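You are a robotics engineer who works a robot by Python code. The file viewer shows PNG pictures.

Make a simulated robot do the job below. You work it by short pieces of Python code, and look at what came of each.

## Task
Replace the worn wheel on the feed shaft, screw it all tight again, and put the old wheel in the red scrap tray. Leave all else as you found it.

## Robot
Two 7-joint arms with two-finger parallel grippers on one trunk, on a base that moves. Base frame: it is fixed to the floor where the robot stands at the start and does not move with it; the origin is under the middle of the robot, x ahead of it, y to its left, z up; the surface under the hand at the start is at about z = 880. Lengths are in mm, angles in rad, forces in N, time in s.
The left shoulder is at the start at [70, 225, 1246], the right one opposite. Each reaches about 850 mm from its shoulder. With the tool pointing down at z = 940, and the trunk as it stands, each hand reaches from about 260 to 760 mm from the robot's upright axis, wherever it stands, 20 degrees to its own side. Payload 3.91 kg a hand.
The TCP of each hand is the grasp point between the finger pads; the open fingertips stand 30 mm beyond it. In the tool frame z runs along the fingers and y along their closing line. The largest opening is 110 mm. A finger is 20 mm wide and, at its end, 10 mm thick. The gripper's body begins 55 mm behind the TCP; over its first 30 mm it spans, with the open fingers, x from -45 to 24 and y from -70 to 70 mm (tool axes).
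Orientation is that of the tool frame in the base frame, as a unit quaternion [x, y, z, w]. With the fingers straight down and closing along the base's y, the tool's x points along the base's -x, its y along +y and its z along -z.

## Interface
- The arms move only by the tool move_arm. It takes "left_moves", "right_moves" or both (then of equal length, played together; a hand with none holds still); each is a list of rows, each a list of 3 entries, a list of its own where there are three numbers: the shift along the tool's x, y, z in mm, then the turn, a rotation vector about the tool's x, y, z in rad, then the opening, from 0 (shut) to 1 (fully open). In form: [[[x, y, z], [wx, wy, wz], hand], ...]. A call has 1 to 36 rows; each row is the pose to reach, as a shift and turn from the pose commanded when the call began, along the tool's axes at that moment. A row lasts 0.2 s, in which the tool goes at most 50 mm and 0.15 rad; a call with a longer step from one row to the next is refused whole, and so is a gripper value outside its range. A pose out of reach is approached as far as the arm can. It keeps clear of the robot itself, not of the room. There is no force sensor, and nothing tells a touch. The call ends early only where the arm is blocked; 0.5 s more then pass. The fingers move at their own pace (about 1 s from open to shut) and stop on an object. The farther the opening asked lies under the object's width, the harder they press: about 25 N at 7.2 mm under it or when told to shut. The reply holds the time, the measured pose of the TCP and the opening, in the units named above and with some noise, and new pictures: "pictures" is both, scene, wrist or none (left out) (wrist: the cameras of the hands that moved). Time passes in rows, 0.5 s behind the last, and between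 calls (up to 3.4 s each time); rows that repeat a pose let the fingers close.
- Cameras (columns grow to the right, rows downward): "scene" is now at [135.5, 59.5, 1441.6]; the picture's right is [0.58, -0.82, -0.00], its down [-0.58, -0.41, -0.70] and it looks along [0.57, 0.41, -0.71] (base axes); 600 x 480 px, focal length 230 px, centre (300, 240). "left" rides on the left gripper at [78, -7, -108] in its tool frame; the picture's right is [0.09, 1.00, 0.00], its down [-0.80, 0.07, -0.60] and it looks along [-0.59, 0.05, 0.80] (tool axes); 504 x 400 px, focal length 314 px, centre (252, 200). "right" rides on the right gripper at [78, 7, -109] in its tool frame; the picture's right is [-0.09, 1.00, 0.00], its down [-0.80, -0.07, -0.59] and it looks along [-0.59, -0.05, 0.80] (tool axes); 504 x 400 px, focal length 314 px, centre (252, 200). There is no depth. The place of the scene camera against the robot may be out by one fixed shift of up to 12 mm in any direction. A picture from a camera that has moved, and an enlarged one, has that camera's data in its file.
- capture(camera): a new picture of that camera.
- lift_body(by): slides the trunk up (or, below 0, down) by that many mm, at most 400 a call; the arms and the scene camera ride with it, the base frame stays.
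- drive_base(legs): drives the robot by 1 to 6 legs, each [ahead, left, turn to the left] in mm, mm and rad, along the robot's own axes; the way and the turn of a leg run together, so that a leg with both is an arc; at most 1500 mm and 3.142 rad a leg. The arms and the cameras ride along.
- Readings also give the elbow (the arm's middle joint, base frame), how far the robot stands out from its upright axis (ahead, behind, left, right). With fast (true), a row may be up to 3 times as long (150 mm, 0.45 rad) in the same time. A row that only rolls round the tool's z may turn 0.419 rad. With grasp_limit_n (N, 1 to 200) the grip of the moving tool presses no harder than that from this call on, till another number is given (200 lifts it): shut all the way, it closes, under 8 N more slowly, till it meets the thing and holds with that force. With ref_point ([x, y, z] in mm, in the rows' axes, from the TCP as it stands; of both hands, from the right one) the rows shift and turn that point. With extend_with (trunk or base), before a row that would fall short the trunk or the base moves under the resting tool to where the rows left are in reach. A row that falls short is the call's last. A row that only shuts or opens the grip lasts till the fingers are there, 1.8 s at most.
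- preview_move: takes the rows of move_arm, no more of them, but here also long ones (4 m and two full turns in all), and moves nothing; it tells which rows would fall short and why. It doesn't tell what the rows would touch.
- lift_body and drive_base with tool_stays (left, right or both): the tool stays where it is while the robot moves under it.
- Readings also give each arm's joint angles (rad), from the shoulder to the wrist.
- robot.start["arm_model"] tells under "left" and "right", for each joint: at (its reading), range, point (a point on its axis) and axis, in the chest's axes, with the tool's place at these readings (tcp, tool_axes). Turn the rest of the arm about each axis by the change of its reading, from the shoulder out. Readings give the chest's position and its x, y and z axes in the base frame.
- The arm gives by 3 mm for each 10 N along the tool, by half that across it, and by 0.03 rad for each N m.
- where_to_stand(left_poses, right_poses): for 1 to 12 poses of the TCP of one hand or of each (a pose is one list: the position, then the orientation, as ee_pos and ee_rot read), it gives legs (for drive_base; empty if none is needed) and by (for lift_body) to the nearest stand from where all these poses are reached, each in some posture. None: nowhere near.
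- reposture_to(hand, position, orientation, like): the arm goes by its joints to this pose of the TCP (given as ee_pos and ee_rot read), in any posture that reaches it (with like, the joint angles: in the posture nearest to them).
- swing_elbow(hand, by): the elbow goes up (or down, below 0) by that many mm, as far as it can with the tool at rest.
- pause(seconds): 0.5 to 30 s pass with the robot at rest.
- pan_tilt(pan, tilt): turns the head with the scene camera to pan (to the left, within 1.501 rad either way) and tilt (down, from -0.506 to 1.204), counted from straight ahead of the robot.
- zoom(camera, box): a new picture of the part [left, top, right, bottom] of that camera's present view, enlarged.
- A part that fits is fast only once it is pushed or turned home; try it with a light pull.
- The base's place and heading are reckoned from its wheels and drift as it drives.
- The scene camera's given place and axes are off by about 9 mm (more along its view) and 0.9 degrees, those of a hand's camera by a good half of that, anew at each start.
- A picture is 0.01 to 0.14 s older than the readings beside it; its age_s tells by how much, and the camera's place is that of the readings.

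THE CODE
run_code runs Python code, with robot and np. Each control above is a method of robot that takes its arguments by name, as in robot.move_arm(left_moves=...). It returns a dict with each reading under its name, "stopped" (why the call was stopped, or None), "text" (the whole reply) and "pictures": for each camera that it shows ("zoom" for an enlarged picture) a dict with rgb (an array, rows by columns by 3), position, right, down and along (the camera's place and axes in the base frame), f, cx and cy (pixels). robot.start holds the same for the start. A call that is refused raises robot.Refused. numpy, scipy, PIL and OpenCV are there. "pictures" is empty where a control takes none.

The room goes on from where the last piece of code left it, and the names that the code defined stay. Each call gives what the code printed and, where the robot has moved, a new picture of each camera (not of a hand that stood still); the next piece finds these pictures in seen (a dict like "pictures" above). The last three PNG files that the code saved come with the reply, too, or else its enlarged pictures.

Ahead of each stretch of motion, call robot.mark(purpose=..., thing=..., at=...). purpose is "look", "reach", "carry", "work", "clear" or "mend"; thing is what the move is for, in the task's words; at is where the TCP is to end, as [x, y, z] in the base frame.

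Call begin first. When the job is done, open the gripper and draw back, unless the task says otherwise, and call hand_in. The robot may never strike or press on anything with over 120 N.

Request:
begin()

```text
The code runs in /workdir/runs/start0.
t: 0.0
left_ee_pos: [452.4, 415.4, 1170.9]
left_ee_rot: [0.0, 1.0, -0.001, 0.0]
left_opening: 109.9
left_joint angles: [-0.267, 2.409, 0.225, 1.688, -1.29, 0.771, 2.019]
left_elbow: [149.5, 421.6, 1460.0]
right_ee_pos: [375.9, 10.7, 1259.0]
right_ee_rot: [0.0, 1.0, 0.0, 0.001]
right_opening: 110.0
right_joint angles: [2.571, 0.182, -1.796, 1.681, -1.456, 0.969, 3.012]
right_elbow: [234.6, -261.3, 1494.5]
trunk travel left (down, up): [-741.0, 199.0]
robot x, y, heading: [-5.2, 1.8, -0.001]
stands out: [502.0, 265.0, 500.0, 317.0]
chest position: [4.4, 1.7, 1244.1]
chest axes: [[1.0, 0.0, -0.0034], [0.0, 1.0, -0.0017], [0.0034, 0.0017, 1.0]]
head pan, tilt: [0.616, 0.785]
at 0 s; pictures: scene, right, left
```

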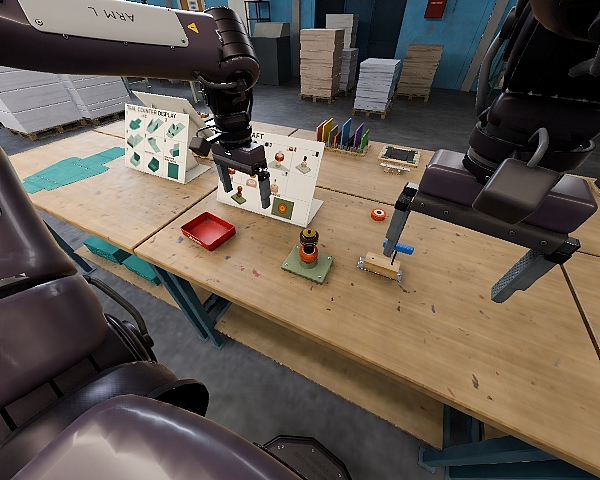

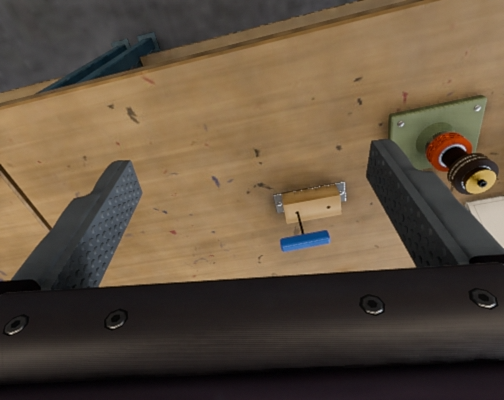

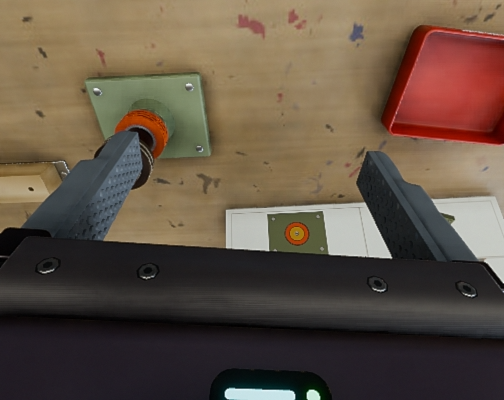

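```python
print(robot.start.keys())
print(robot.start['arm_model'])
from PIL import Image
def sv(p,name):
    Image.fromarray(p['rgb']).save(name)
r=robot.zoom(camera='scene',box=[210,120,335,230]); sv(r['pictures']['zoom'],'a.png')
print({k:v for k,v in r['pictures']['zoom'].items() if k!='rgb'})
r=robot.zoom(camera='scene',box=[270,210,350,290]); sv(r['pictures']['zoom'],'b.png')
r=robot.zoom(camera='scene',box=[340,190,440,290]); sv(r['pictures']['zoom'],'c.png')
```

```text
dict_keys(['stopped', 'text', 't', 'left_ee_pos', 'left_ee_rot', 'left_opening', 'left_joint angles', 'left_elbow', 'right_ee_pos', 'right_ee_rot', 'right_opening', 'right_joint angles', 'right_elbow', 'trunk travel left (down, up)', 'robot x, y, heading', 'stands out', 'chest position', 'chest axes', 'head pan, tilt', 'pictures', 'arm_model'])
{'left': {'at': [-0.26738, 2.40873, 0.22462, 1.68704, -1.29015, 0.77213, 2.01882], 'range': [[-1.15192, 2.96706], [-0.40143, 2.56563], [-2.56563, 2.56563], [0.03491, 2.51327], [-1.46608, 1.46608], [-2.00713, 2.00713], [-3.00197, 3.00197]], 'point': [[65.8, 152.9, 0.7], [65.8, 222.9, 0.8], [83.2, 283.0, 65.5], [143.6, 419.9, 214.2], [420.7, 363.9, 173.1], [443.7, 411.2, 119.6], [444.0, 411.3, 64.6]], 'axis': [[0.0, -1.0, -0.0017], [0.9654, 0.0004, -0.261], [-0.194, -0.6677, -0.7187], [0.0448, 0.7258, -0.6864], [-0.3063, -0.6441, -0.701], [-0.9013, 0.4332, -0.0042], [-0.0058, -0.0024, 1.0]], 'slides': [False, False, False, False, False, False, False], 'tcp': [444.8, 411.7, -70.4], 'tool_axes': [[-1.0, 0.0001, -0.0058], [0.0001, 1.0, 0.0024], [0.0058, 0.0024, -1.0]]}, 'right': {'at': [2.57035, 0.18099, -1.79525, 1.68093, -1.45595, 0.96866, 3.01209], 'range': [[-1.15192, 2.96706], [-0.40143, 2.56563], [-2.56563, 2.56563], [0.03491, 2.51327], [-1.46608, 1.46608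], [-2.00713, 2.00713], [-3.00197, 3.00197]], 'point': [[65.8, -157.1, 0.2], [65.8, -227.1, 0.0], [113.4, -243.4, 74.6], [230.1, -262.3, 249.3], [304.6, 13.5, 248.4], [366.1, 5.6, 206.2], [366.5, 5.7, 151.2]], 'axis': [[0.0, -1.0, -0.0017], [0.843, 0.0009, -0.5378], [0.5291, -0.1814, 0.829], [-0.8004, 0.218, 0.5585], [0.5568, -0.0749, 0.8272], [0.129, 0.9916, 0.003], [0.0059, 0.0022, -1.0]], 'slides': [False, False, False, False, False, False, False], 'tcp': [367.2, 6.0, 16.2], 'tool_axes': [[-1.0, -0.0001, -0.0059], [-0.0001, 1.0, 0.0022], [0.0059, 0.0022, -1.0]]}}
{'position': array([ 135.5,   59.5, 1441.6]), 'right': array([ 5.783e-01, -8.158e-01, -6.000e-04]), 'down': array([-0.5798, -0.4104, -0.7038]), 'along': array([ 0.574 ,  0.4074, -0.7104]), 'f': 1002.1, 'cx': 420.0, 'cy': 523.6, 'age_s': 0.115}
at 0 s; pictures: a.png, b.png, c.png
```

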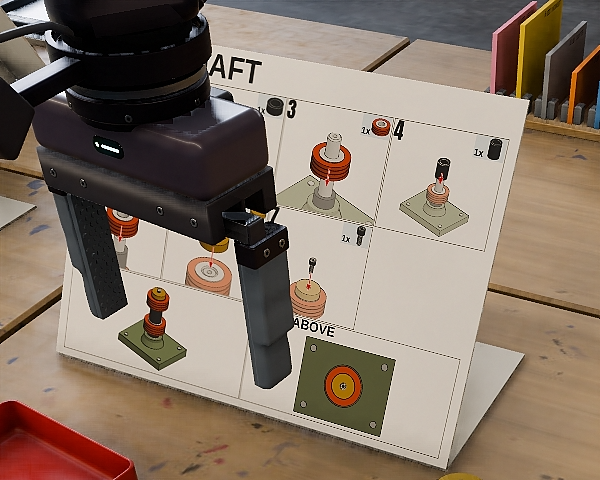

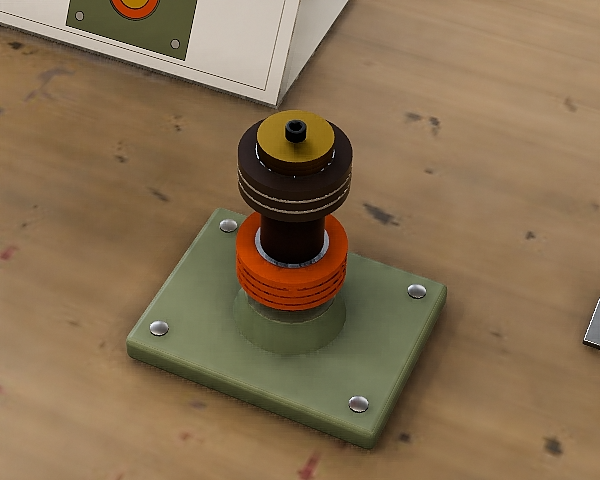

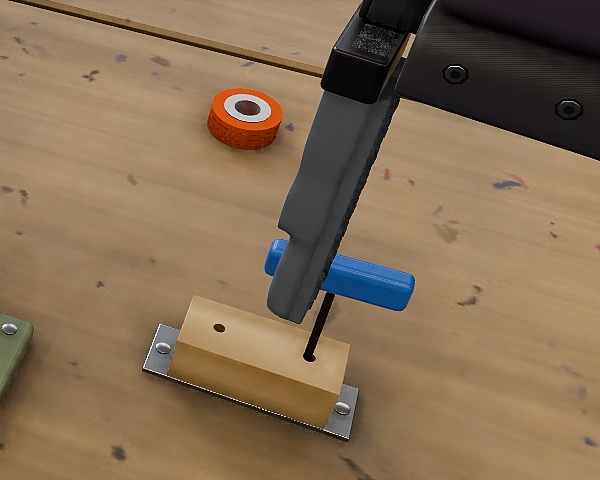

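```python
S0=robot.start['pictures']
r=robot.zoom(camera='scene',box=[285,220,335,260]); sv(r['pictures']['zoom'],'a.png'); zs1=r['pictures']['zoom']
r=robot.zoom(camera='right',box=[420,125,504,205]); sv(r['pictures']['zoom'],'b.png'); zr1=r['pictures']['zoom']
r=robot.zoom(camera='right',box=[260,170,360,260]); sv(r['pictures']['zoom'],'c.png'); zr2=r['pictures']['zoom']
for k in S0: print(k,{a:b for a,b in S0[k].items() if a!='rgb'})
```

```text
scene {'position': array([ 135.5,   59.5, 1441.6]), 'right': array([ 5.783e-01, -8.158e-01, -6.000e-04]), 'down': array([-0.5798, -0.4104, -0.7038]), 'along': array([ 0.574 ,  0.4074, -0.7104]), 'f': 229.7, 'cx': 300.0, 'cy': 240.0, 'age_s': 0.115}
right {'position': array([ 298.3,   18.3, 1367.7]), 'right': array([ 0.087 ,  0.9962, -0.0011]), 'down': array([ 0.8013, -0.0693,  0.5943]), 'along': array([ 0.5919, -0.0526, -0.8043]), 'f': 314.2, 'cx': 252.0, 'cy': 200.0, 'age_s': 0.115}
left {'position': array([ 374.8,  409.6, 1279. ]), 'right': array([-0.0889,  0.996 , -0.0018]), 'down': array([0.8017, 0.0726, 0.5933]), 'along': array([ 0.5912,  0.0513, -0.8049]), 'f': 314.2, 'cx': 252.0, 'cy': 200.0, 'age_s': 0.096}
at 0 s; pictures: a.png, b.png, c.png
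```

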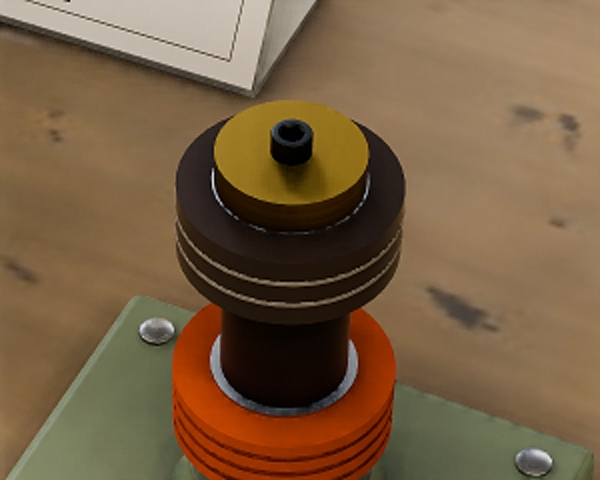

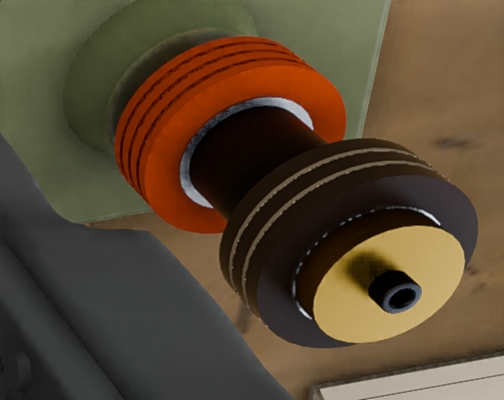

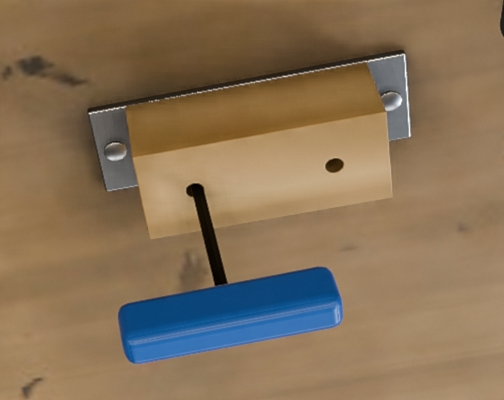

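```python
import cv2
from scipy.spatial.transform import Rotation as Rot
def ray(p,u,v):
    d=p['along']+p['right']*(u-p['cx'])/p['f']+p['down']*(v-p['cy'])/p['f']
    return np.array(p['position'],float),d/np.linalg.norm(d)
def onz(p,u,v,z):
    o,d=ray(p,u,v); return o+d*(z-o[2])/d[2]
def tri(*obs):
    A=np.zeros((3,3));b=np.zeros(3);rs=[]
    for p,u,v in obs:
        o,d=ray(p,u,v);M=np.eye(3)-np.outer(d,d);A+=M;b+=M@o;rs.append((o,d))
    x=np.linalg.solve(A,b)
    return x,[np.round(np.linalg.norm(np.cross(x-o,d)),2) for o,d in rs]
def proj(p,X):
    q=np.array(X,float)-p['position']; z=q@p['along']
    return np.array([p['cx']+p['f']*(q@p['right'])/z,p['cy']+p['f']*(q@p['down'])/z])
def Z(cam,box,name=None):
    p=robot.zoom(camera=cam,box=[int(round(b)) for b in box])['pictures']['zoom']
    if name: sv(p,name)
    return p
np.set_printoptions(precision=2,suppress=True,linewidth=160)
print('screw',tri((zs1,291,131),(zr1,401,297)))
zs2=Z('scene',[340,190,440,290])
print('hole key',tri((zs2,309,357),(zr2,195,190)))
print('hole 2',tri((zs2,219,328),(zr2,334,165)))
print('rivet',tri((zs2,163,347),(zr2,391,100)), tri((zs2,342,408),(zr2,115,151)))
zs3=Z('scene',[270,210,350,290])
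zl1=Z('left',[70,60,220,180],'a.png')
zl2=Z('left',[220,180,504,280],'b.png')
zs4=Z('scene',[215,130,325,230],'c.png')
```

```text
screw (array([592.83, 347.99, 952.76]), [np.float64(10.72), np.float64(10.72)])
hole key (array([871.79,  96.98, 664.64]), [np.float64(0.51), np.float64(0.51)])
hole 2 (array([825.62, 173.32, 702.39]), [np.float64(3.96), np.float64(3.96)])
rivet (array([791.51, 207.65, 686.6 ]), [np.float64(4.39), np.float64(4.39)]) (array([871.69,  51.27, 619.94]), [np.float64(2.51), np.float64(2.51)])
at 0 s; pictures: a.png, b.png, c.png
```

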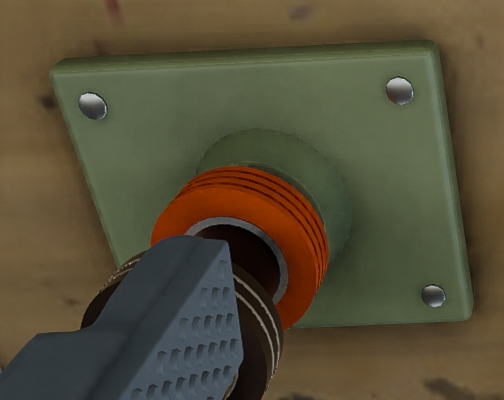

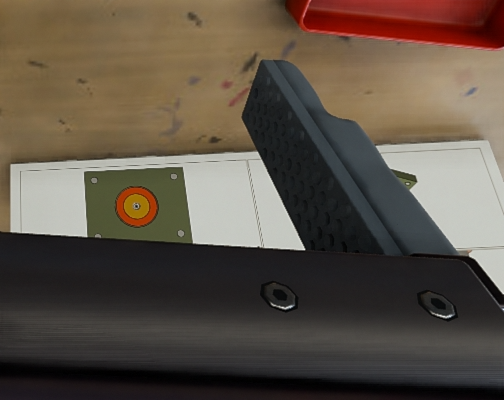

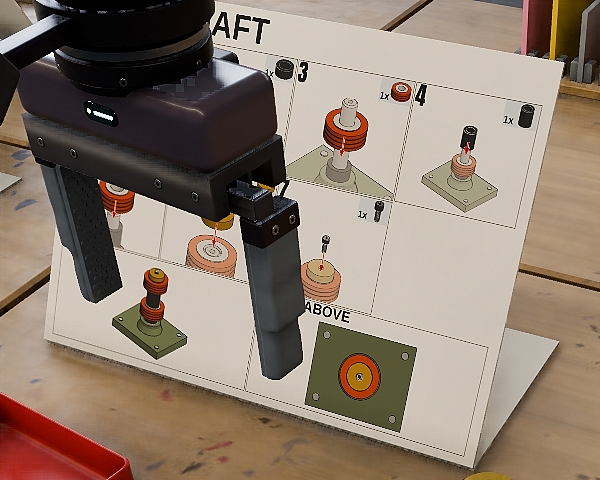

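```python
zr3=Z('right',[384,84,504,204],'a.png')
zl3=Z('left',[0,140,100,220],'b.png')
zs5=Z('scene',[170,195,250,265],'c.png')
```

```text
at 0 s; pictures: a.png, b.png, c.png
```

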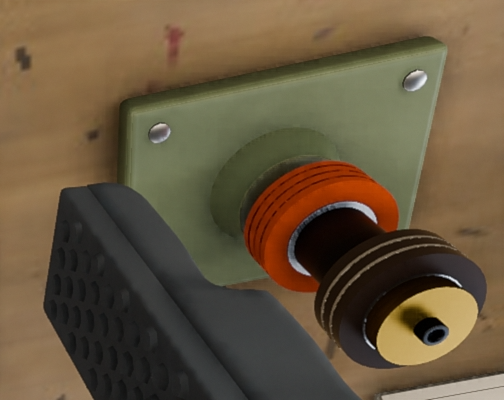

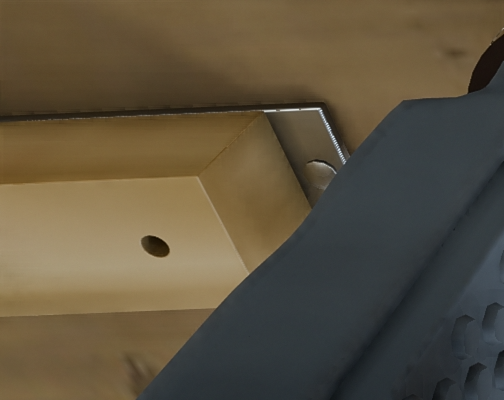

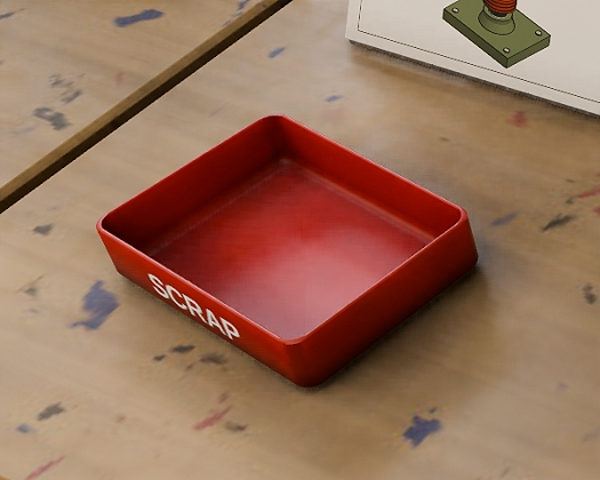

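```python
a,e=tri((zl1,92,105),(zr3,159,132));print('rivet NR',a,e, onz(zs3,358,404,a[2]))
b,e=tri((zl1,399,90),(zr3,414,80));print('rivet NL',b,e, onz(zs3,159,327,b[2]))
c,e=tri((zl3,155,246),(zr2,334,165));print('hole2',c,e, onz(zs2,219,328,c[2]))
print('far left', onz(zl1,433,296,a[2]), onz(zs3,228,226,a[2]), 'far right',onz(zs3,416,291,a[2]))
print(np.linalg.norm(a-b))
for z in (1000,1010,1020,1030,1040): print(z,onz(zr1,401,297,z),onz(zs1,291,131,z))
```

```text
rivet NR [512.52 233.35 898.07] [np.float64(2.33), np.float64(2.33)] [484.25 237.95 898.07]
rivet NL [496.85 344.16 898.87] [np.float64(2.2), np.float64(2.2)] [465.89 343.89 898.87]
hole2 [651.25 124.36 920.37] [np.float64(3.13), np.float64(3.13)] [619.4  137.58 920.37]
far left [575.76 355.67 898.07] [542.55 356.34 898.07] far right [561.42 250.89 898.07]
111.91517622651408
1000 [ 569.77  319.83 1000.  ] [ 536.76  312.31 1000.  ]
1010 [ 562.39  311.63 1010.  ] [ 527.67  306.59 1010.  ]
1020 [ 555.    303.43 1020.  ] [ 518.58  300.86 1020.  ]
1030 [ 547.62  295.23 1030.  ] [ 509.5   295.14 1030.  ]
1040 [ 540.24  287.03 1040.  ] [ 500.41  289.41 1040.  ]
at 0 s; pictures: none, as the robot has not moved
```

```python
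from scipy.optimize import least_squares
def adj(p,x):
    R=Rot.from_rotvec(x[3:]).as_matrix(); q=dict(p)
    q['position']=np.array(p['position'])+x[:3]
    for k in('right','down','along'): q[k]=R@p[k]
    return q
hk=onz(zr2,195,190,920.4); print('keyhole',hk)
r1=onz(zr2,391,100,884); r2=onz(zr2,115,151,884)
cor=[(zs3,358,404,a),(zs3,159,327,b),(zs2,219,328,c),(zs3,228,226,onz(zl1,433,296,898.3)),(zs2,309,357,hk),(zs1,291,131,np.array([545.5,293.5,1032])),(zs2,163,347,r1),(zs2,342,408,r2)]
def res(x):
    o=[]
    for p,u,v,X in cor:
        oo,d=ray(adj(p,x),u,v); o+=list(np.cross(X-oo,d)/2)
    return np.r_[o,x[:3]/10,x[3:]/0.012]
sx=least_squares(res,np.zeros(6),x_scale=[1,1,1,.001,.001,.001]).x; print(sx[:3],sx[3:]*1000,res(sx)*2)
A=lambda p:adj(p,sx)
print('new wheel top',onz(A(zs2),247,107,900))
print('tray rim',[onz(A(zs5),u,v,912) for u,v in [(97,225),(275,114),(468,210),(293,345)]])
print('tray rim L',[onz(S0['left'],u,v,912) for u,v in [(420,28),(387,133)]])
print('table edge',[onz(S0['right'],u,v,880) for u,v in [(0,105),(250,48),(440,0)]])
print('table edge',[onz(A(S0['scene']),u,v,880) for u,v in [(135,254),(443,402)]])
print('board',[onz(A(zs4),u,v,880) for u,v in [(45,340),(472,467),(560,340)]], onz(zl2,12,165,880))
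for z in (980,1000,1020): print('handle',[onz(zr2,u,v,z) for u,v in [(125,350),(340,315)]],onz(A(zs2),410,285,z))
zs6=Z('scene',[358,198,398,230],'a.png')
zs7=Z('scene',[375,232,425,272],'b.png')
```

```text
keyhole [663.41  68.64 920.4 ]
[ 5.29 -9.34 20.23] [  4.26  -8.3  -17.91] [-0.81 -0.38 -0.66 -0.53  0.64 -0.    0.57 -1.72  0.3  -0.3  -0.77 -0.65  0.41  0.51  0.42 -0.04  1.48  0.8  -0.17  0.6  -0.04  0.63  0.15  0.57  1.06 -1.87
  4.05  0.71 -1.38 -2.98]
new wheel top [914.54 199.19 900.  ]
tray rim [array([408.46, 752.43, 912.  ]), array([523.61, 751.23, 912.  ]), array([526.57, 600.72, 912.  ]), array([408.12, 598.21, 912.  ])]
tray rim L [array([408.82, 586.21, 912.  ]), array([525.21, 592.18, 912.  ])]
table edge [array([ 437.13, -393.76,  880.  ]), array([389.29,   6.95, 880.  ]), array([353.49, 260.48, 880.  ])]
table edge [array([255.07, 804.43, 880.  ]), array([ 395.9 , -140.27,  880.  ])]
board [array([622.09, 815.42, 880.  ]), array([695.52, 401.26, 880.  ]), array([885.29, 430.43, 880.  ])] [692.06 396.22 880.  ]
handle [array([692.64,  34.6 , 980.  ]), array([680.9 , 116.95, 980.  ])] [693.63  35.46 980.  ]
handle [array([ 672.29,   33.76, 1000.  ]), array([ 661.17,  111.86, 1000.  ])] [ 670.68   36.07 1000.  ]
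handle [array([ 651.95,   32.92, 1020.  ]), array([ 641.43,  106.77, 1020.  ])] [ 647.74   36.68 1020.  ]
at 0 s; pictures: a.png, b.png
```

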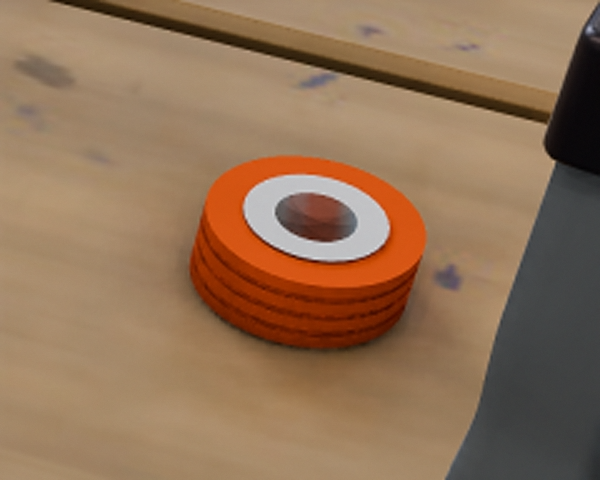

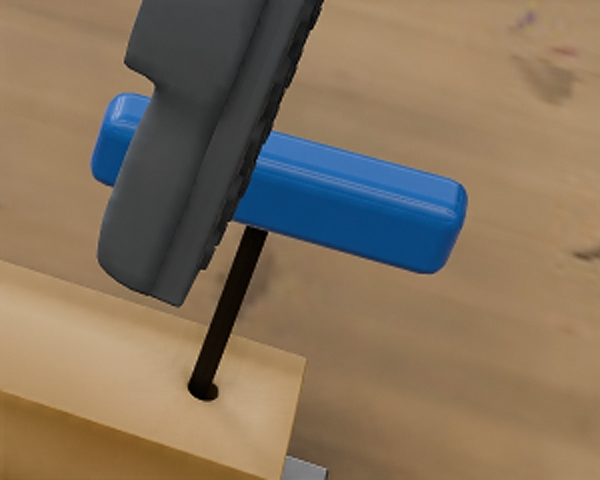

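```python
def Rdown(yaw=0,pitch=0):
    # yaw about base z; pitch>0 : fingers point forward
    return Rot.from_euler('z',yaw)*Rot.from_euler('y',-pitch)*Rot.from_quat([0,1,0,0])
def P(pos,R): return [float(v) for v in list(pos)+list(R.as_quat())]
print(Rdown(0,0.5).as_matrix())
for pit in (0,0.3,0.6,0.8):
    r=robot.where_to_stand(right_poses=[P([915,199,915],Rdown(0.145,pit))]); print('R',pit,r['text'])
    r=robot.where_to_stand(left_poses=[P([915,199,915],Rdown(0.,pit))]); print('L',pit,r['text'])
zs8=Z('scene',[180,280,480,480],'a.png')
```

```text
[[-0.88  0.    0.48]
 [ 0.    1.    0.  ]
 [-0.48  0.   -0.88]]
R 0 legs: [[150.0, 75.0, 0.0], [0.0, 0.0, 1.047]]
by: -100.0
L 0 legs: [[150.0, 75.0, 0.0], [0.0, 0.0, -1.047]]
by: -100.0
R 0.3 legs: [[150.0, 75.0, 0.0], [0.0, 0.0, 1.047]]
by: 0.0
L 0.3 legs: [[150.0, 0.0, 0.0], [0.0, 0.0, -0.524]]
by: -100.0
R 0.6 legs: [[150.0, 0.0, 0.0], [0.0, 0.0, 1.047]]
by: 0.0
L 0.6 legs: [[150.0, 0.0, 0.0], [0.0, 0.0, -0.524]]
by: 0.0
R 0.8 legs: [[150.0, 75.0, 0.0], [0.0, 0.0, 0.524]]
by: -200.0
L 0.8 legs: [[150.0, 0.0, 0.0], [0.0, 0.0, -0.262]]
by: -100.0
at 0 s; pictures: scene, a.png
```

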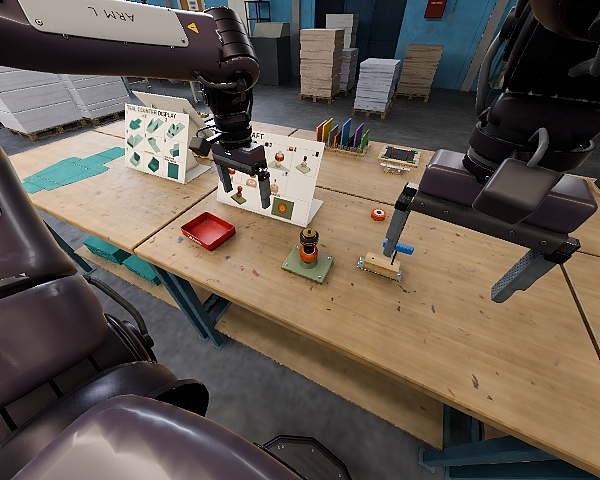

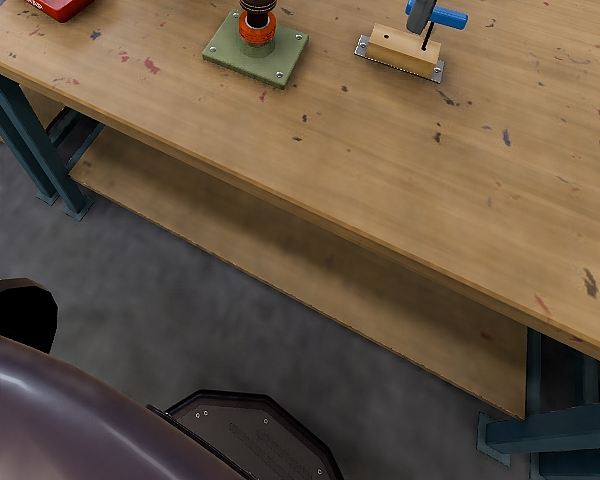

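```python
AM=robot.start['arm_model']
def fk_chest(side,q):
    m=AM[side]; R=np.eye(3); t=np.zeros(3); pts=[]
    for i in range(7):
        ax=np.array(m['axis'][i]); ax=ax/np.linalg.norm(ax); p=np.array(m['point'][i])
        pts.append(R@p+t)
        Ri=Rot.from_rotvec(ax*(q[i]-m['at'][i])).as_matrix()
        t=t+R@(p-Ri@p); R=R@Ri
    return R@np.array(m['tcp'])+t, R@np.array(m['tool_axes']).T, pts
def chest(stand):  # x,y,heading,dz
    Rz=Rot.from_euler('z',stand[2]).as_matrix()
    return np.array([stand[0],stand[1],1244.1+stand[3]])+Rz@np.array([9.6,0,0]), Rz@np.array(robot.start['chest axes']).T
def fk(side,q,ch):
    p,R,pts=fk_chest(side,q); return ch[0]+ch[1]@p, ch[1]@R, [ch[0]+ch[1]@x for x in pts]
def ik(side,pos,R,ch,q0,w=0.5):
    rg=np.array(AM[side]['range']); Rm=R.as_matrix(); q0=np.clip(q0,rg[:,0]+.011,rg[:,1]-.011)
    def f(q):
        p,Rq,_=fk(side,q,ch); return np.r_[p-pos,300*Rot.from_matrix(Rq@Rm.T).as_rotvec(),w*(q-q0)]
    s=least_squares(f,q0,bounds=(rg[:,0]+.01,rg[:,1]-.01),max_nfev=60)
    return s.x,np.linalg.norm(s.fun[:6])
st0=[-5.2,1.8,-0.001,0]
for s in('left','right'):
    p,R,_=fk(s,robot.start[s+'_joint angles'],chest(st0)); print(p,robot.start[s+'_ee_pos'],R.round(3).tolist())
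for z in (100,200,300): print(z,[onz(A(zs8),u,v,z) for u,v in[(200,391),(270,397),(340,460)]])
print('feet',[onz(A(zs8),u,v,0) for u,v in[(80,220),(480,412),(478,450)]])
for z in (150,200,250,300): print('shelf',z,[onz(A(zs8),u,v,z) for u,v in[(70,178),(525,417)]])
print('edge',[onz(A(zs8),u,v,880) for u,v in[(0,62),(300,200),(600,345)]])
```

```text
[ 449.4   412.8  1171.55] [452.4, 415.4, 1170.9] [[-1.0, 0.002, 0.003], [0.002, 1.0, 0.002], [-0.003, 0.002, -1.0]]
[ 371.85    7.08 1259.28] [375.9, 10.7, 1259.0] [[-1.0, 0.002, 0.003], [0.002, 1.0, 0.001], [-0.003, 0.001, -1.0]]
100 [array([185.84, 189.61, 100.  ]), array([266.44,  53.18, 100.  ]), array([ 263.75, -120.57,  100.  ])]
200 [array([182.53, 179.37, 200.  ]), array([257.21,  52.96, 200.  ]), array([ 254.72, -108.04,  200.  ])]
300 [array([179.22, 169.13, 300.  ]), array([247.99,  52.74, 300.  ]), array([245.69, -95.5 , 300.  ])]
feet [array([298.13, 746.72,   0.  ]), array([ 533.63, -372.58,    0.  ]), array([ 464.35, -385.37,    0.  ])]
shelf 150 [array([346.1, 789.4, 150. ]), array([ 538.89, -409.98,  150.  ])]
shelf 200 [array([338.27, 761.23, 200.  ]), array([ 523.71, -392.44,  200.  ])]
shelf 250 [array([330.45, 733.05, 250.  ]), array([ 508.54, -374.91,  250.  ])]
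shelf 300 [array([322.62, 704.88, 300.  ]), array([ 493.37, -357.37,  300.  ])]
edge [array([296.53, 615.98, 880.  ]), array([374.92, 118.65, 880.  ]), array([ 419.41, -206.49,  880.  ])]
at 0 s; pictures: none, as the robot has not moved
```

```python
qR0=np.array(robot.start['right_joint angles']); qL0=np.array(robot.start['left_joint angles'])
def path_ik(side,q,ch,poses,n=6):
    p0,R0,_=fk(side,q,ch); R0=Rot.from_matrix(R0); out=[]
    for pos,R in poses:
        rv=(R*R0.inv()).as_rotvec()
        for s in np.linspace(0,1,n+1)[1:]:
            q,e=ik(side,p0+(np.array(pos)-p0)*s,Rot.from_rotvec(rv*s)*R0,ch,q,w=1.0)
        out.append((q.copy(),e)); p0=np.array(pos,float);R0=R
    return out
for st in ([115,250,0.145,0],[115,250,0.145,-100],[105,290,0.35,0],[105,290,0.35,-100]):
    ch=chest(st); print('stand',st)
    o=path_ik('right',qR0,ch,[([663,69,1005],Rdown(0.145+np.pi/2)),([545,294,1130],Rdown(0.145+np.pi/2)),([545,294,1030],Rdown(0.5))]+[([915,199,915],Rdown(0.2,p)) for p in (0.7,0.5,0.3,0)],n=4)
    for q,e in o: print('  R',q,round(e,1))
    o=path_ik('left',qL0,ch,[([472,420,1097],Rdown(-1.05,0.6)),([545,294,1040],Rdown(-0.5)),([467,675,930],Rdown(0))],n=4)
    for q,e in o: print('  L',q,round(e,1))
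```

```text
stand [115, 250, 0.145, 0]
  R [ 2.28  0.58 -2.56  1.72 -0.95  0.49  1.  ] 0.0
  R [ 2.41  0.21 -2.05  1.81 -1.1   0.73  1.57] 0.0
  R [ 2.09  0.24 -2.    1.83 -1.16  0.42  2.78] 0.0
  R [ 1.6   0.19 -2.34  0.8  -0.48  0.03  2.42] 0.0
  R [ 1.53  0.01 -2.44  0.42 -0.62  0.41  2.4 ] 0.0
  R [ 1.48 -0.08 -2.56  0.21 -0.72  0.7   2.38] 25.1
  R [ 1.53 -0.07 -2.56  0.28 -0.88  0.84  2.3 ] 78.8
  L [-0.34  2.11  0.5   2.45 -0.58  0.33  1.79] 0.0
  L [-1.14  2.56  1.32  2.06 -1.19  0.28  2.45] 92.4
  L [-1.12  1.86  0.87  1.93 -1.28  0.03  2.03] 0.0
stand [115, 250, 0.145, -100]
  R [ 2.49  0.55 -2.56  1.7  -1.08  0.69  0.94] 0.0
  R [ 2.61  0.16 -2.07  1.65 -1.21  1.    1.41] 0.0
  R [ 2.3   0.25 -1.92  1.78 -1.27  0.65  2.72] 0.0
  R [ 1.82  0.25 -2.3   0.95 -0.61  0.08  2.43] 0.0
  R [ 1.76  0.08 -2.38  0.62 -0.76  0.43  2.38] 0.0
  R [ 1.66 -0.08 -2.56  0.27 -0.86  0.8   2.31] 18.7
  R [ 1.71 -0.06 -2.56  0.35 -1.01  0.92  2.23] 76.0
  L [-0.12  2.11  0.64  2.37 -0.69  0.64  1.93] 0.0
  L [-1.08  2.56  1.53  2.01 -1.39  0.44  2.43] 91.0
  L [-0.67  1.9   0.69  1.98 -1.46  0.23  2.06] 0.0
stand [105, 290, 0.35, 0]
  R [ 2.4   1.11 -2.56  1.8  -1.29  0.27  0.76] 0.0
  R [ 2.43  0.63 -2.07  2.04 -1.31  0.62  1.53] 0.0
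  R [ 2.15  0.66 -2.07  2.08 -1.24  0.33  2.79] 0.0
  R [ 1.7   0.66 -2.33  1.11 -0.45 -0.1   2.33] 0.0
  R [ 1.68  0.54 -2.33  0.91 -0.63  0.17  2.32] 0.0
  R [ 1.6   0.33 -2.45  0.52 -0.76  0.56  2.29] 0.0
  R [ 1.52  0.21 -2.56  0.27 -0.96  0.88  2.16] 45.7
  L [-0.67  2.54  0.83  2.26 -0.38  0.31  1.93] 0.0
  L [-1.14  2.56  1.35  2.14 -1.01  0.25  2.37] 186.0
  L [-1.14  2.39  0.82  1.83 -1.06  0.19  2.23] 0.0
stand [105, 290, 0.35, -100]
  R [ 2.61  1.03 -2.56  1.76 -1.46  0.45  0.72] 7.0
  R [ 2.66  0.53 -2.1   1.88 -1.44  0.88  1.36] 0.0
  R [ 2.39  0.64 -2.03  2.04 -1.35  0.6   2.74] 0.0
  R [ 1.94  0.7  -2.35  1.23 -0.62 -0.04  2.35] 0.0
  R [ 1.91  0.57 -2.36  1.01 -0.78  0.24  2.32] 0.0
  R [ 1.82  0.36 -2.47  0.65 -0.9   0.61  2.25] 0.0
  R [ 1.71  0.22 -2.56  0.34 -1.16  0.91  2.03] 46.2
  L [-0.47  2.48  0.94  2.2  -0.45  0.58  2.05] 0.0
  L [-1.08  2.56  1.53  2.1  -1.14  0.41  2.41] 181.4
  L [-1.14  2.28  1.18  1.85 -1.44  0.25  2.17] 0.0
at 0 s; pictures: none, as the robot has not moved
```

```python
def xmax(y): return 352-(y-260)*0.146-236
for y,h in ((120,0.145),(170,0.145),(200,0.145),(120,0.3),(170,0.3),(220,0.0)):
  for dz in (0,-100):
    st=[xmax(y),y,h,dz]; ch=chest(st); print('stand',np.round(st,2))
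    o=path_ik('right',qR0,ch,[([663,69,1005],Rdown(0.145+np.pi/2)),([545,294,1130],Rdown(0.145+np.pi/2)),([545,294,1030],Rdown(0.5))]+[([915,199,912],Rdown(0.3,p)) for p in (0.8,0.6,0.45)],n=3)
    print('  R',[round(e) for q,e in o],o[1][0],o[4][0])
    o=path_ik('left',qL0,ch,[([472,420,1097],Rdown(-1.05,0.6)),([537,308,1030],Rdown(-1.05,0.6)),([545,294,1030],Rdown(-1.05,0.3)),([545,294,1040],Rdown(-0.5)),([467,675,930],Rdown(0))],n=3)
    print('  L',[round(e) for q,e in o],o[0][0],o[1][0])
```

```text
stand [136.44 120.     0.14   0.  ]
  R [0, 0, 0, 0, 0, 21] [ 2.39 -0.19 -2.02  1.46 -1.02  0.86  1.7 ] [ 1.44 -0.25 -2.56  0.26 -0.55  0.4   2.54]
  L [0, 0, 0, 0, 0] [ 0.45  1.96 -0.35  2.35 -0.79  0.57  1.31] [-0.58  2.27  0.39  2.28 -0.35  0.23  1.65]
stand [ 136.44  120.      0.14 -100.  ]
  R [0, 0, 0, 0, 0, 10] [ 2.6  -0.24 -2.07  1.3  -1.09  1.16  1.57] [ 1.73 -0.14 -2.39  0.57 -0.69  0.35  2.49]
  L [0, 0, 0, 5, 0] [ 0.44  1.84  0.08  2.25 -1.16  0.78  1.37] [-0.33  2.2   0.5   2.29 -0.54  0.48  1.77]
stand [129.14 170.     0.14   0.  ]
  R [0, 0, 0, 0, 0, 9] [ 2.4  -0.03 -2.02  1.62 -1.04  0.8   1.68] [ 1.55 -0.06 -2.42  0.53 -0.54  0.26  2.45]
  L [0, 0, 0, 34, 0] [ 0.13  1.78  0.08  2.41 -0.92  0.45  1.45] [-0.73  2.38  0.58  2.27 -0.36  0.14  1.78]
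stand [ 129.14  170.      0.14 -100.  ]
  R [0, 0, 0, 0, 0, 0] [ 2.6  -0.07 -2.05  1.46 -1.14  1.08  1.53] [ 1.78  0.02 -2.34  0.72 -0.67  0.29  2.44]
  L [0, 0, 0, 35, 0] [ 0.19  1.9   0.34  2.33 -0.98  0.74  1.59] [-0.45  2.34  0.65  2.28 -0.47  0.4   1.93]
stand [124.76 200.     0.14   0.  ]
  R [0, 0, 0, 0, 0, 4] [ 2.41  0.06 -2.04  1.7  -1.05  0.78  1.65] [ 1.57  0.03 -2.4   0.62 -0.52  0.24  2.42]
  L [0, 0, 1, 55, 0] [-0.1   1.91  0.28  2.44 -0.77  0.41  1.58] [-0.78  2.47  0.66  2.25 -0.35  0.1   1.87]
stand [ 124.76  200.      0.14 -100.  ]
  R [0, 0, 0, 0, 0, 0] [ 2.61  0.02 -2.05  1.55 -1.16  1.04  1.5 ] [ 1.79  0.09 -2.33  0.79 -0.65  0.27  2.4 ]
  L [0, 0, 0, 55, 0] [ 0.06  1.97  0.46  2.36 -0.86  0.71  1.73] [-0.51  2.43  0.73  2.26 -0.44  0.37  2.02]
stand [136.44 120.     0.3    0.  ]
  R [0, 0, 0, 0, 0, 0] [ 2.37  0.01 -2.03  1.61 -1.09  0.78  1.76] [ 1.64  0.12 -2.4   0.8  -0.57  0.12  2.55]
  L [0, 0, 0, 49, 0] [-0.25  2.01  0.32  2.25 -0.69  0.57  1.36] [-0.81  2.44  0.64  2.16 -0.34  0.27  1.66]
stand [ 136.44  120.      0.3  -100.  ]
  R [0, 0, 0, 0, 0, 0] [ 2.57 -0.04 -2.05  1.45 -1.2   1.05  1.6 ] [ 1.85  0.18 -2.34  0.93 -0.71  0.17  2.53]
  L [0, 0, 0, 50, 0] [-0.08  2.06  0.45  2.18 -0.8   0.82  1.47] [-0.56  2.4   0.71  2.16 -0.44  0.5   1.79]
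stand [129.14 170.     0.3    0.  ]
  R [0, 0, 0, 0, 0, 0] [ 2.39  0.17 -2.04  1.77 -1.11  0.73  1.73] [ 1.67  0.26 -2.4   0.91 -0.53  0.09  2.49]
  L [0, 0, 28, 83, 0] [-0.38  2.12  0.46  2.31 -0.58  0.49  1.54] [-0.88  2.56  0.77  2.14 -0.35  0.19  1.78]
stand [ 129.14  170.      0.3  -100.  ]
  R [0, 0, 0, 0, 0, 0] [ 2.58  0.12 -2.04  1.61 -1.25  0.99  1.56] [ 1.87  0.32 -2.33  1.03 -0.69  0.14  2.46]
  L [0, 0, 22, 82, 0] [-0.18  2.13  0.59  2.24 -0.68  0.75  1.66] [-0.62  2.52  0.81  2.15 -0.4   0.43  1.93]
stand [121.84 220.     0.     0.  ]
  R [0, 0, 0, 0, 9, 30] [ 2.43 -0.07 -2.04  1.62 -0.98  0.83  1.59] [ 1.39 -0.26 -2.56  0.16 -0.47  0.48  2.41]
  L [3, 0, 0, 0, 0] [ 0.17  1.31  0.3   2.5  -1.46  0.28  1.53] [ 0.81  0.88 -0.67  2.28 -1.46 -0.25  1.61]
stand [ 121.84  220.      0.   -100.  ]
  R [0, 0, 0, 0, 0, 19] [ 2.63 -0.1  -2.06  1.47 -1.06  1.11  1.45] [ 1.66 -0.2  -2.46  0.39 -0.6   0.5   2.39]
  L [0, 0, 0, 26, 0] [ 0.4   1.75  0.29  2.45 -1.17  0.67  1.74] [-0.38  2.31  0.63  2.35 -0.51  0.32  2.07]
at 0 s; pictures: none, as the robot has not moved
```

```python
robot.mark(purpose='reach',thing='hex key and feed shaft',at=[510,194,1259])
r=robot.drive_base(legs=[[147,118,0.145]]); print(r['text']); last=r
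```

```text
t: 2.1
left_ee_pos: [525.4, 607.2, 1169.3]
left_ee_rot: [-0.073, 0.997, -0.002, -0.003]
left_opening: 109.9
left_joint angles: [-0.269, 2.409, 0.223, 1.684, -1.29, 0.775, 2.018]
left_elbow: [223.5, 567.4, 1460.3]
right_ee_pos: [508.5, 194.6, 1259.8]
right_ee_rot: [-0.073, 0.997, -0.004, -0.003]
right_opening: 110.0
right_joint angles: [2.569, 0.176, -1.798, 1.676, -1.457, 0.97, 3.009]
right_elbow: [407.0, -94.7, 1496.2]
trunk travel left (down, up): [-741.0, 199.0]
robot x, y, heading: [136.5, 127.8, 0.142]
stands out: [504.0, 265.0, 502.0, 314.0]
chest position: [142.1, 131.4, 1245.0]
chest axes: [[0.9896, 0.1441, -0.0047], [-0.1441, 0.9896, -0.0032], [0.0042, 0.0038, 1.0]]
head pan, tilt: [0.616, 0.785]
at 2 s; pictures: scene, right, left
```

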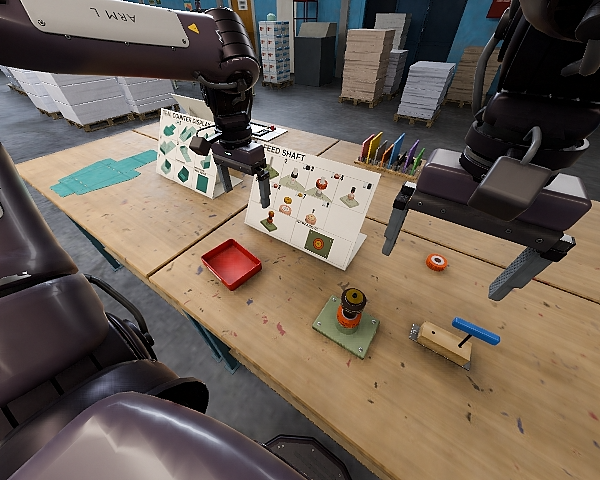

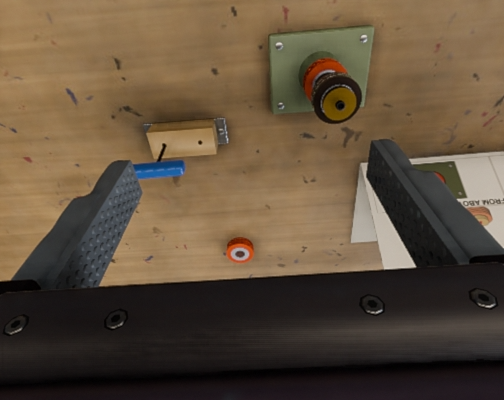

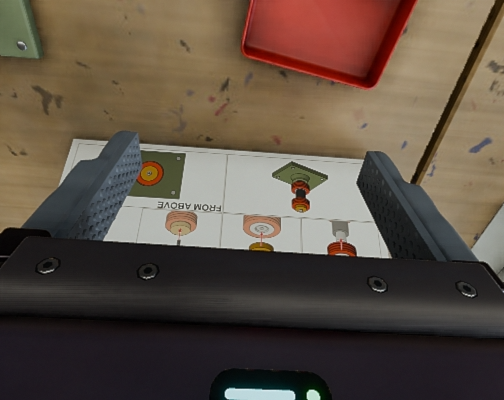

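```python
S1=dict(seen)
zb=Z('scene',[255,135,385,240],'a.png')
zb2=Z('left',[150,150,370,260],'b.png')
zr4=Z('right',[300,68,384,135],'c.png')
```

```text
at 2 s; pictures: a.png, b.png, c.png
```

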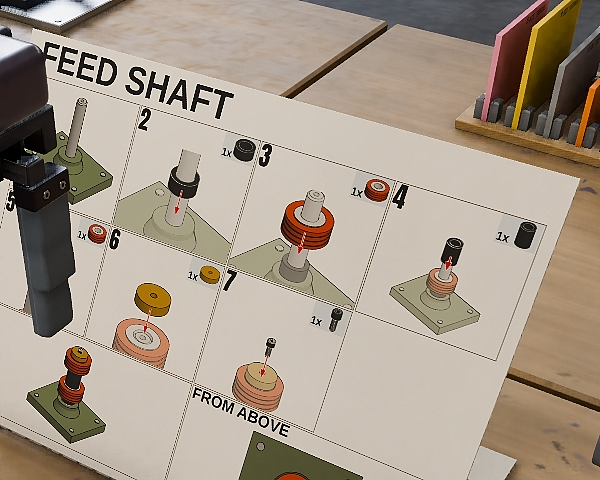

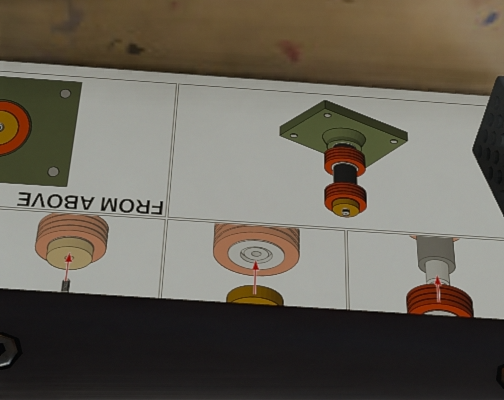

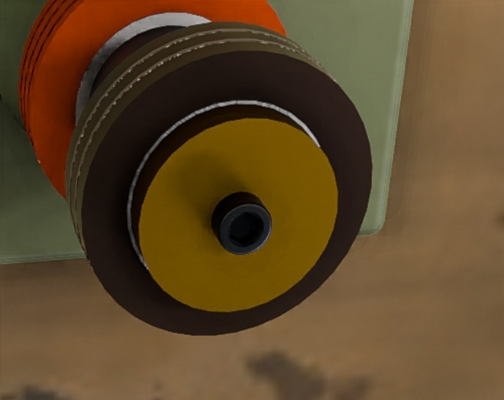

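```python
def enh(p,box,name,scale=4,gamma=0.5,gain=1.0):
    im=p['rgb'][box[1]:box[3],box[0]:box[2]].astype(float)/255
    im=np.clip((im*gain)**gamma,0,1)
    im=cv2.resize((im*255).astype(np.uint8),None,fx=scale,fy=scale,interpolation=cv2.INTER_CUBIC)
    Image.fromarray(im).save(name); return im
Z('scene',[272,188,336,232],'a.png')
Z('left',[235,205,295,253],'b.png')
enh(zr4,[190,175,300,275],'c.png',6,0.5,2)
```

```text
at 2 s; pictures: a.png, b.png, c.png
```

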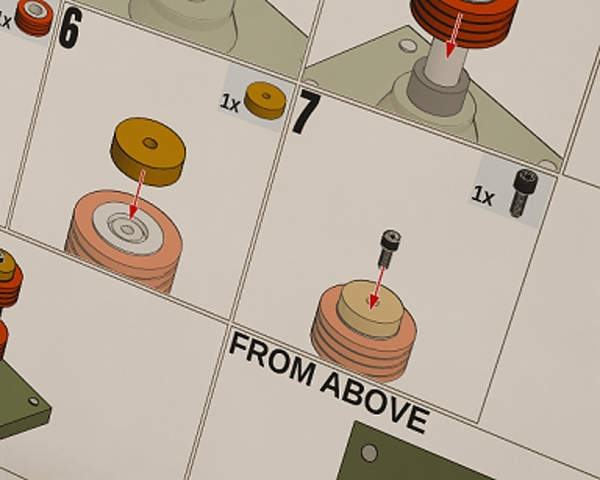

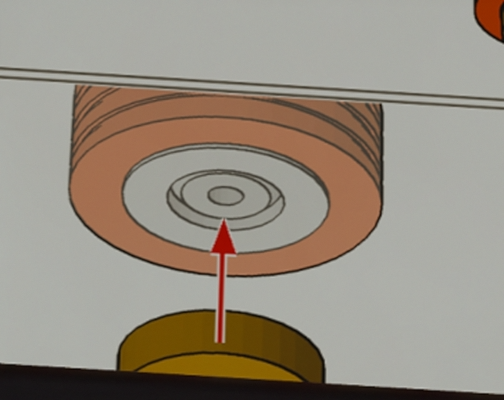

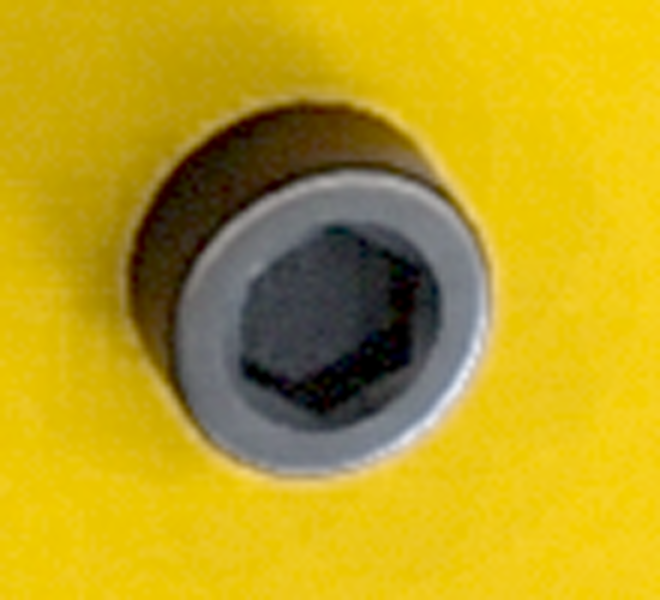

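```python
for i in range(3):
    r=robot.capture(camera='right'); print(r['text'][:300], r['pictures']['right']['position'], r['pictures']['right']['along']*1000)
print(r.keys())
zr5=Z('right',[125,105,245,200],'a.png')
zs9=Z('scene',[405,300,510,384],'b.png')
zs10=Z('scene',[300,280,400,360],'c.png')
```

```text
taken [ 430.4  191.  1366.4] [ 590.5   30.2 -806.4]
taken [ 430.4  191.  1366.4] [ 590.5   30.2 -806.4]
taken [ 430.4  191.  1366.4] [ 590.5   30.2 -806.4]
dict_keys(['stopped', 'text', 'taken', 'pictures'])
at 2 s; pictures: a.png, b.png, c.png
```

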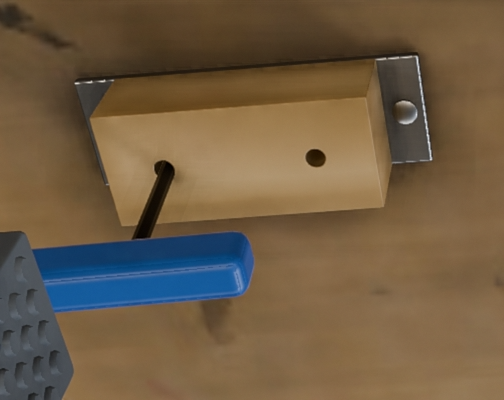

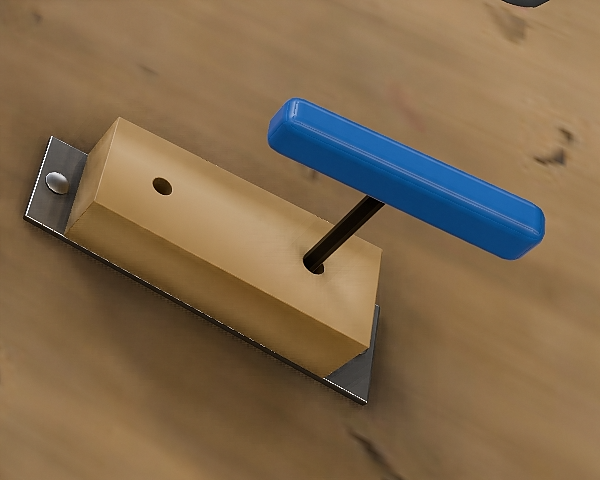

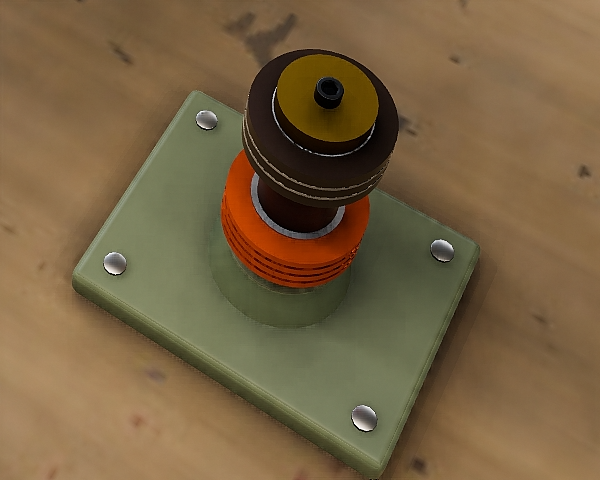

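```python
def tile(ps,name,cols=2):
    ims=[p['rgb'] if isinstance(p,dict) else p for p in ps]
    h=max(i.shape[0] for i in ims);w=max(i.shape[1] for i in ims)
    rows=(len(ims)+cols-1)//cols
    T=np.zeros((rows*h,cols*w,3),np.uint8)
    for k,i in enumerate(ims): T[(k//cols)*h:(k//cols)*h+i.shape[0],(k%cols)*w:(k%cols)*w+i.shape[1]]=i
    Image.fromarray(T).save(name)
fR1=Z('right',[84,140,168,207]); fR2=Z('right',[340,125,424,192])
fL1=Z('left',[84,115,168,182]); fL2=Z('left',[330,135,414,202])
tile([fR1,fR2,fL1,fL2],'a.png')
zr6=Z('right',[255,15,395,126],'b.png')
tile([Z('right',[198,217,282,284]),Z('left',[0,0,84,67])],'c.png')
zr7=Z('right',[198,217,282,284]); zl4=Z('left',[0,0,84,67])
print([p['rgb'].shape for p in (fR1,zr7)])
```

```text
[(400, 504, 3), (400, 504, 3)]
at 2 s; pictures: a.png, b.png, c.png
```

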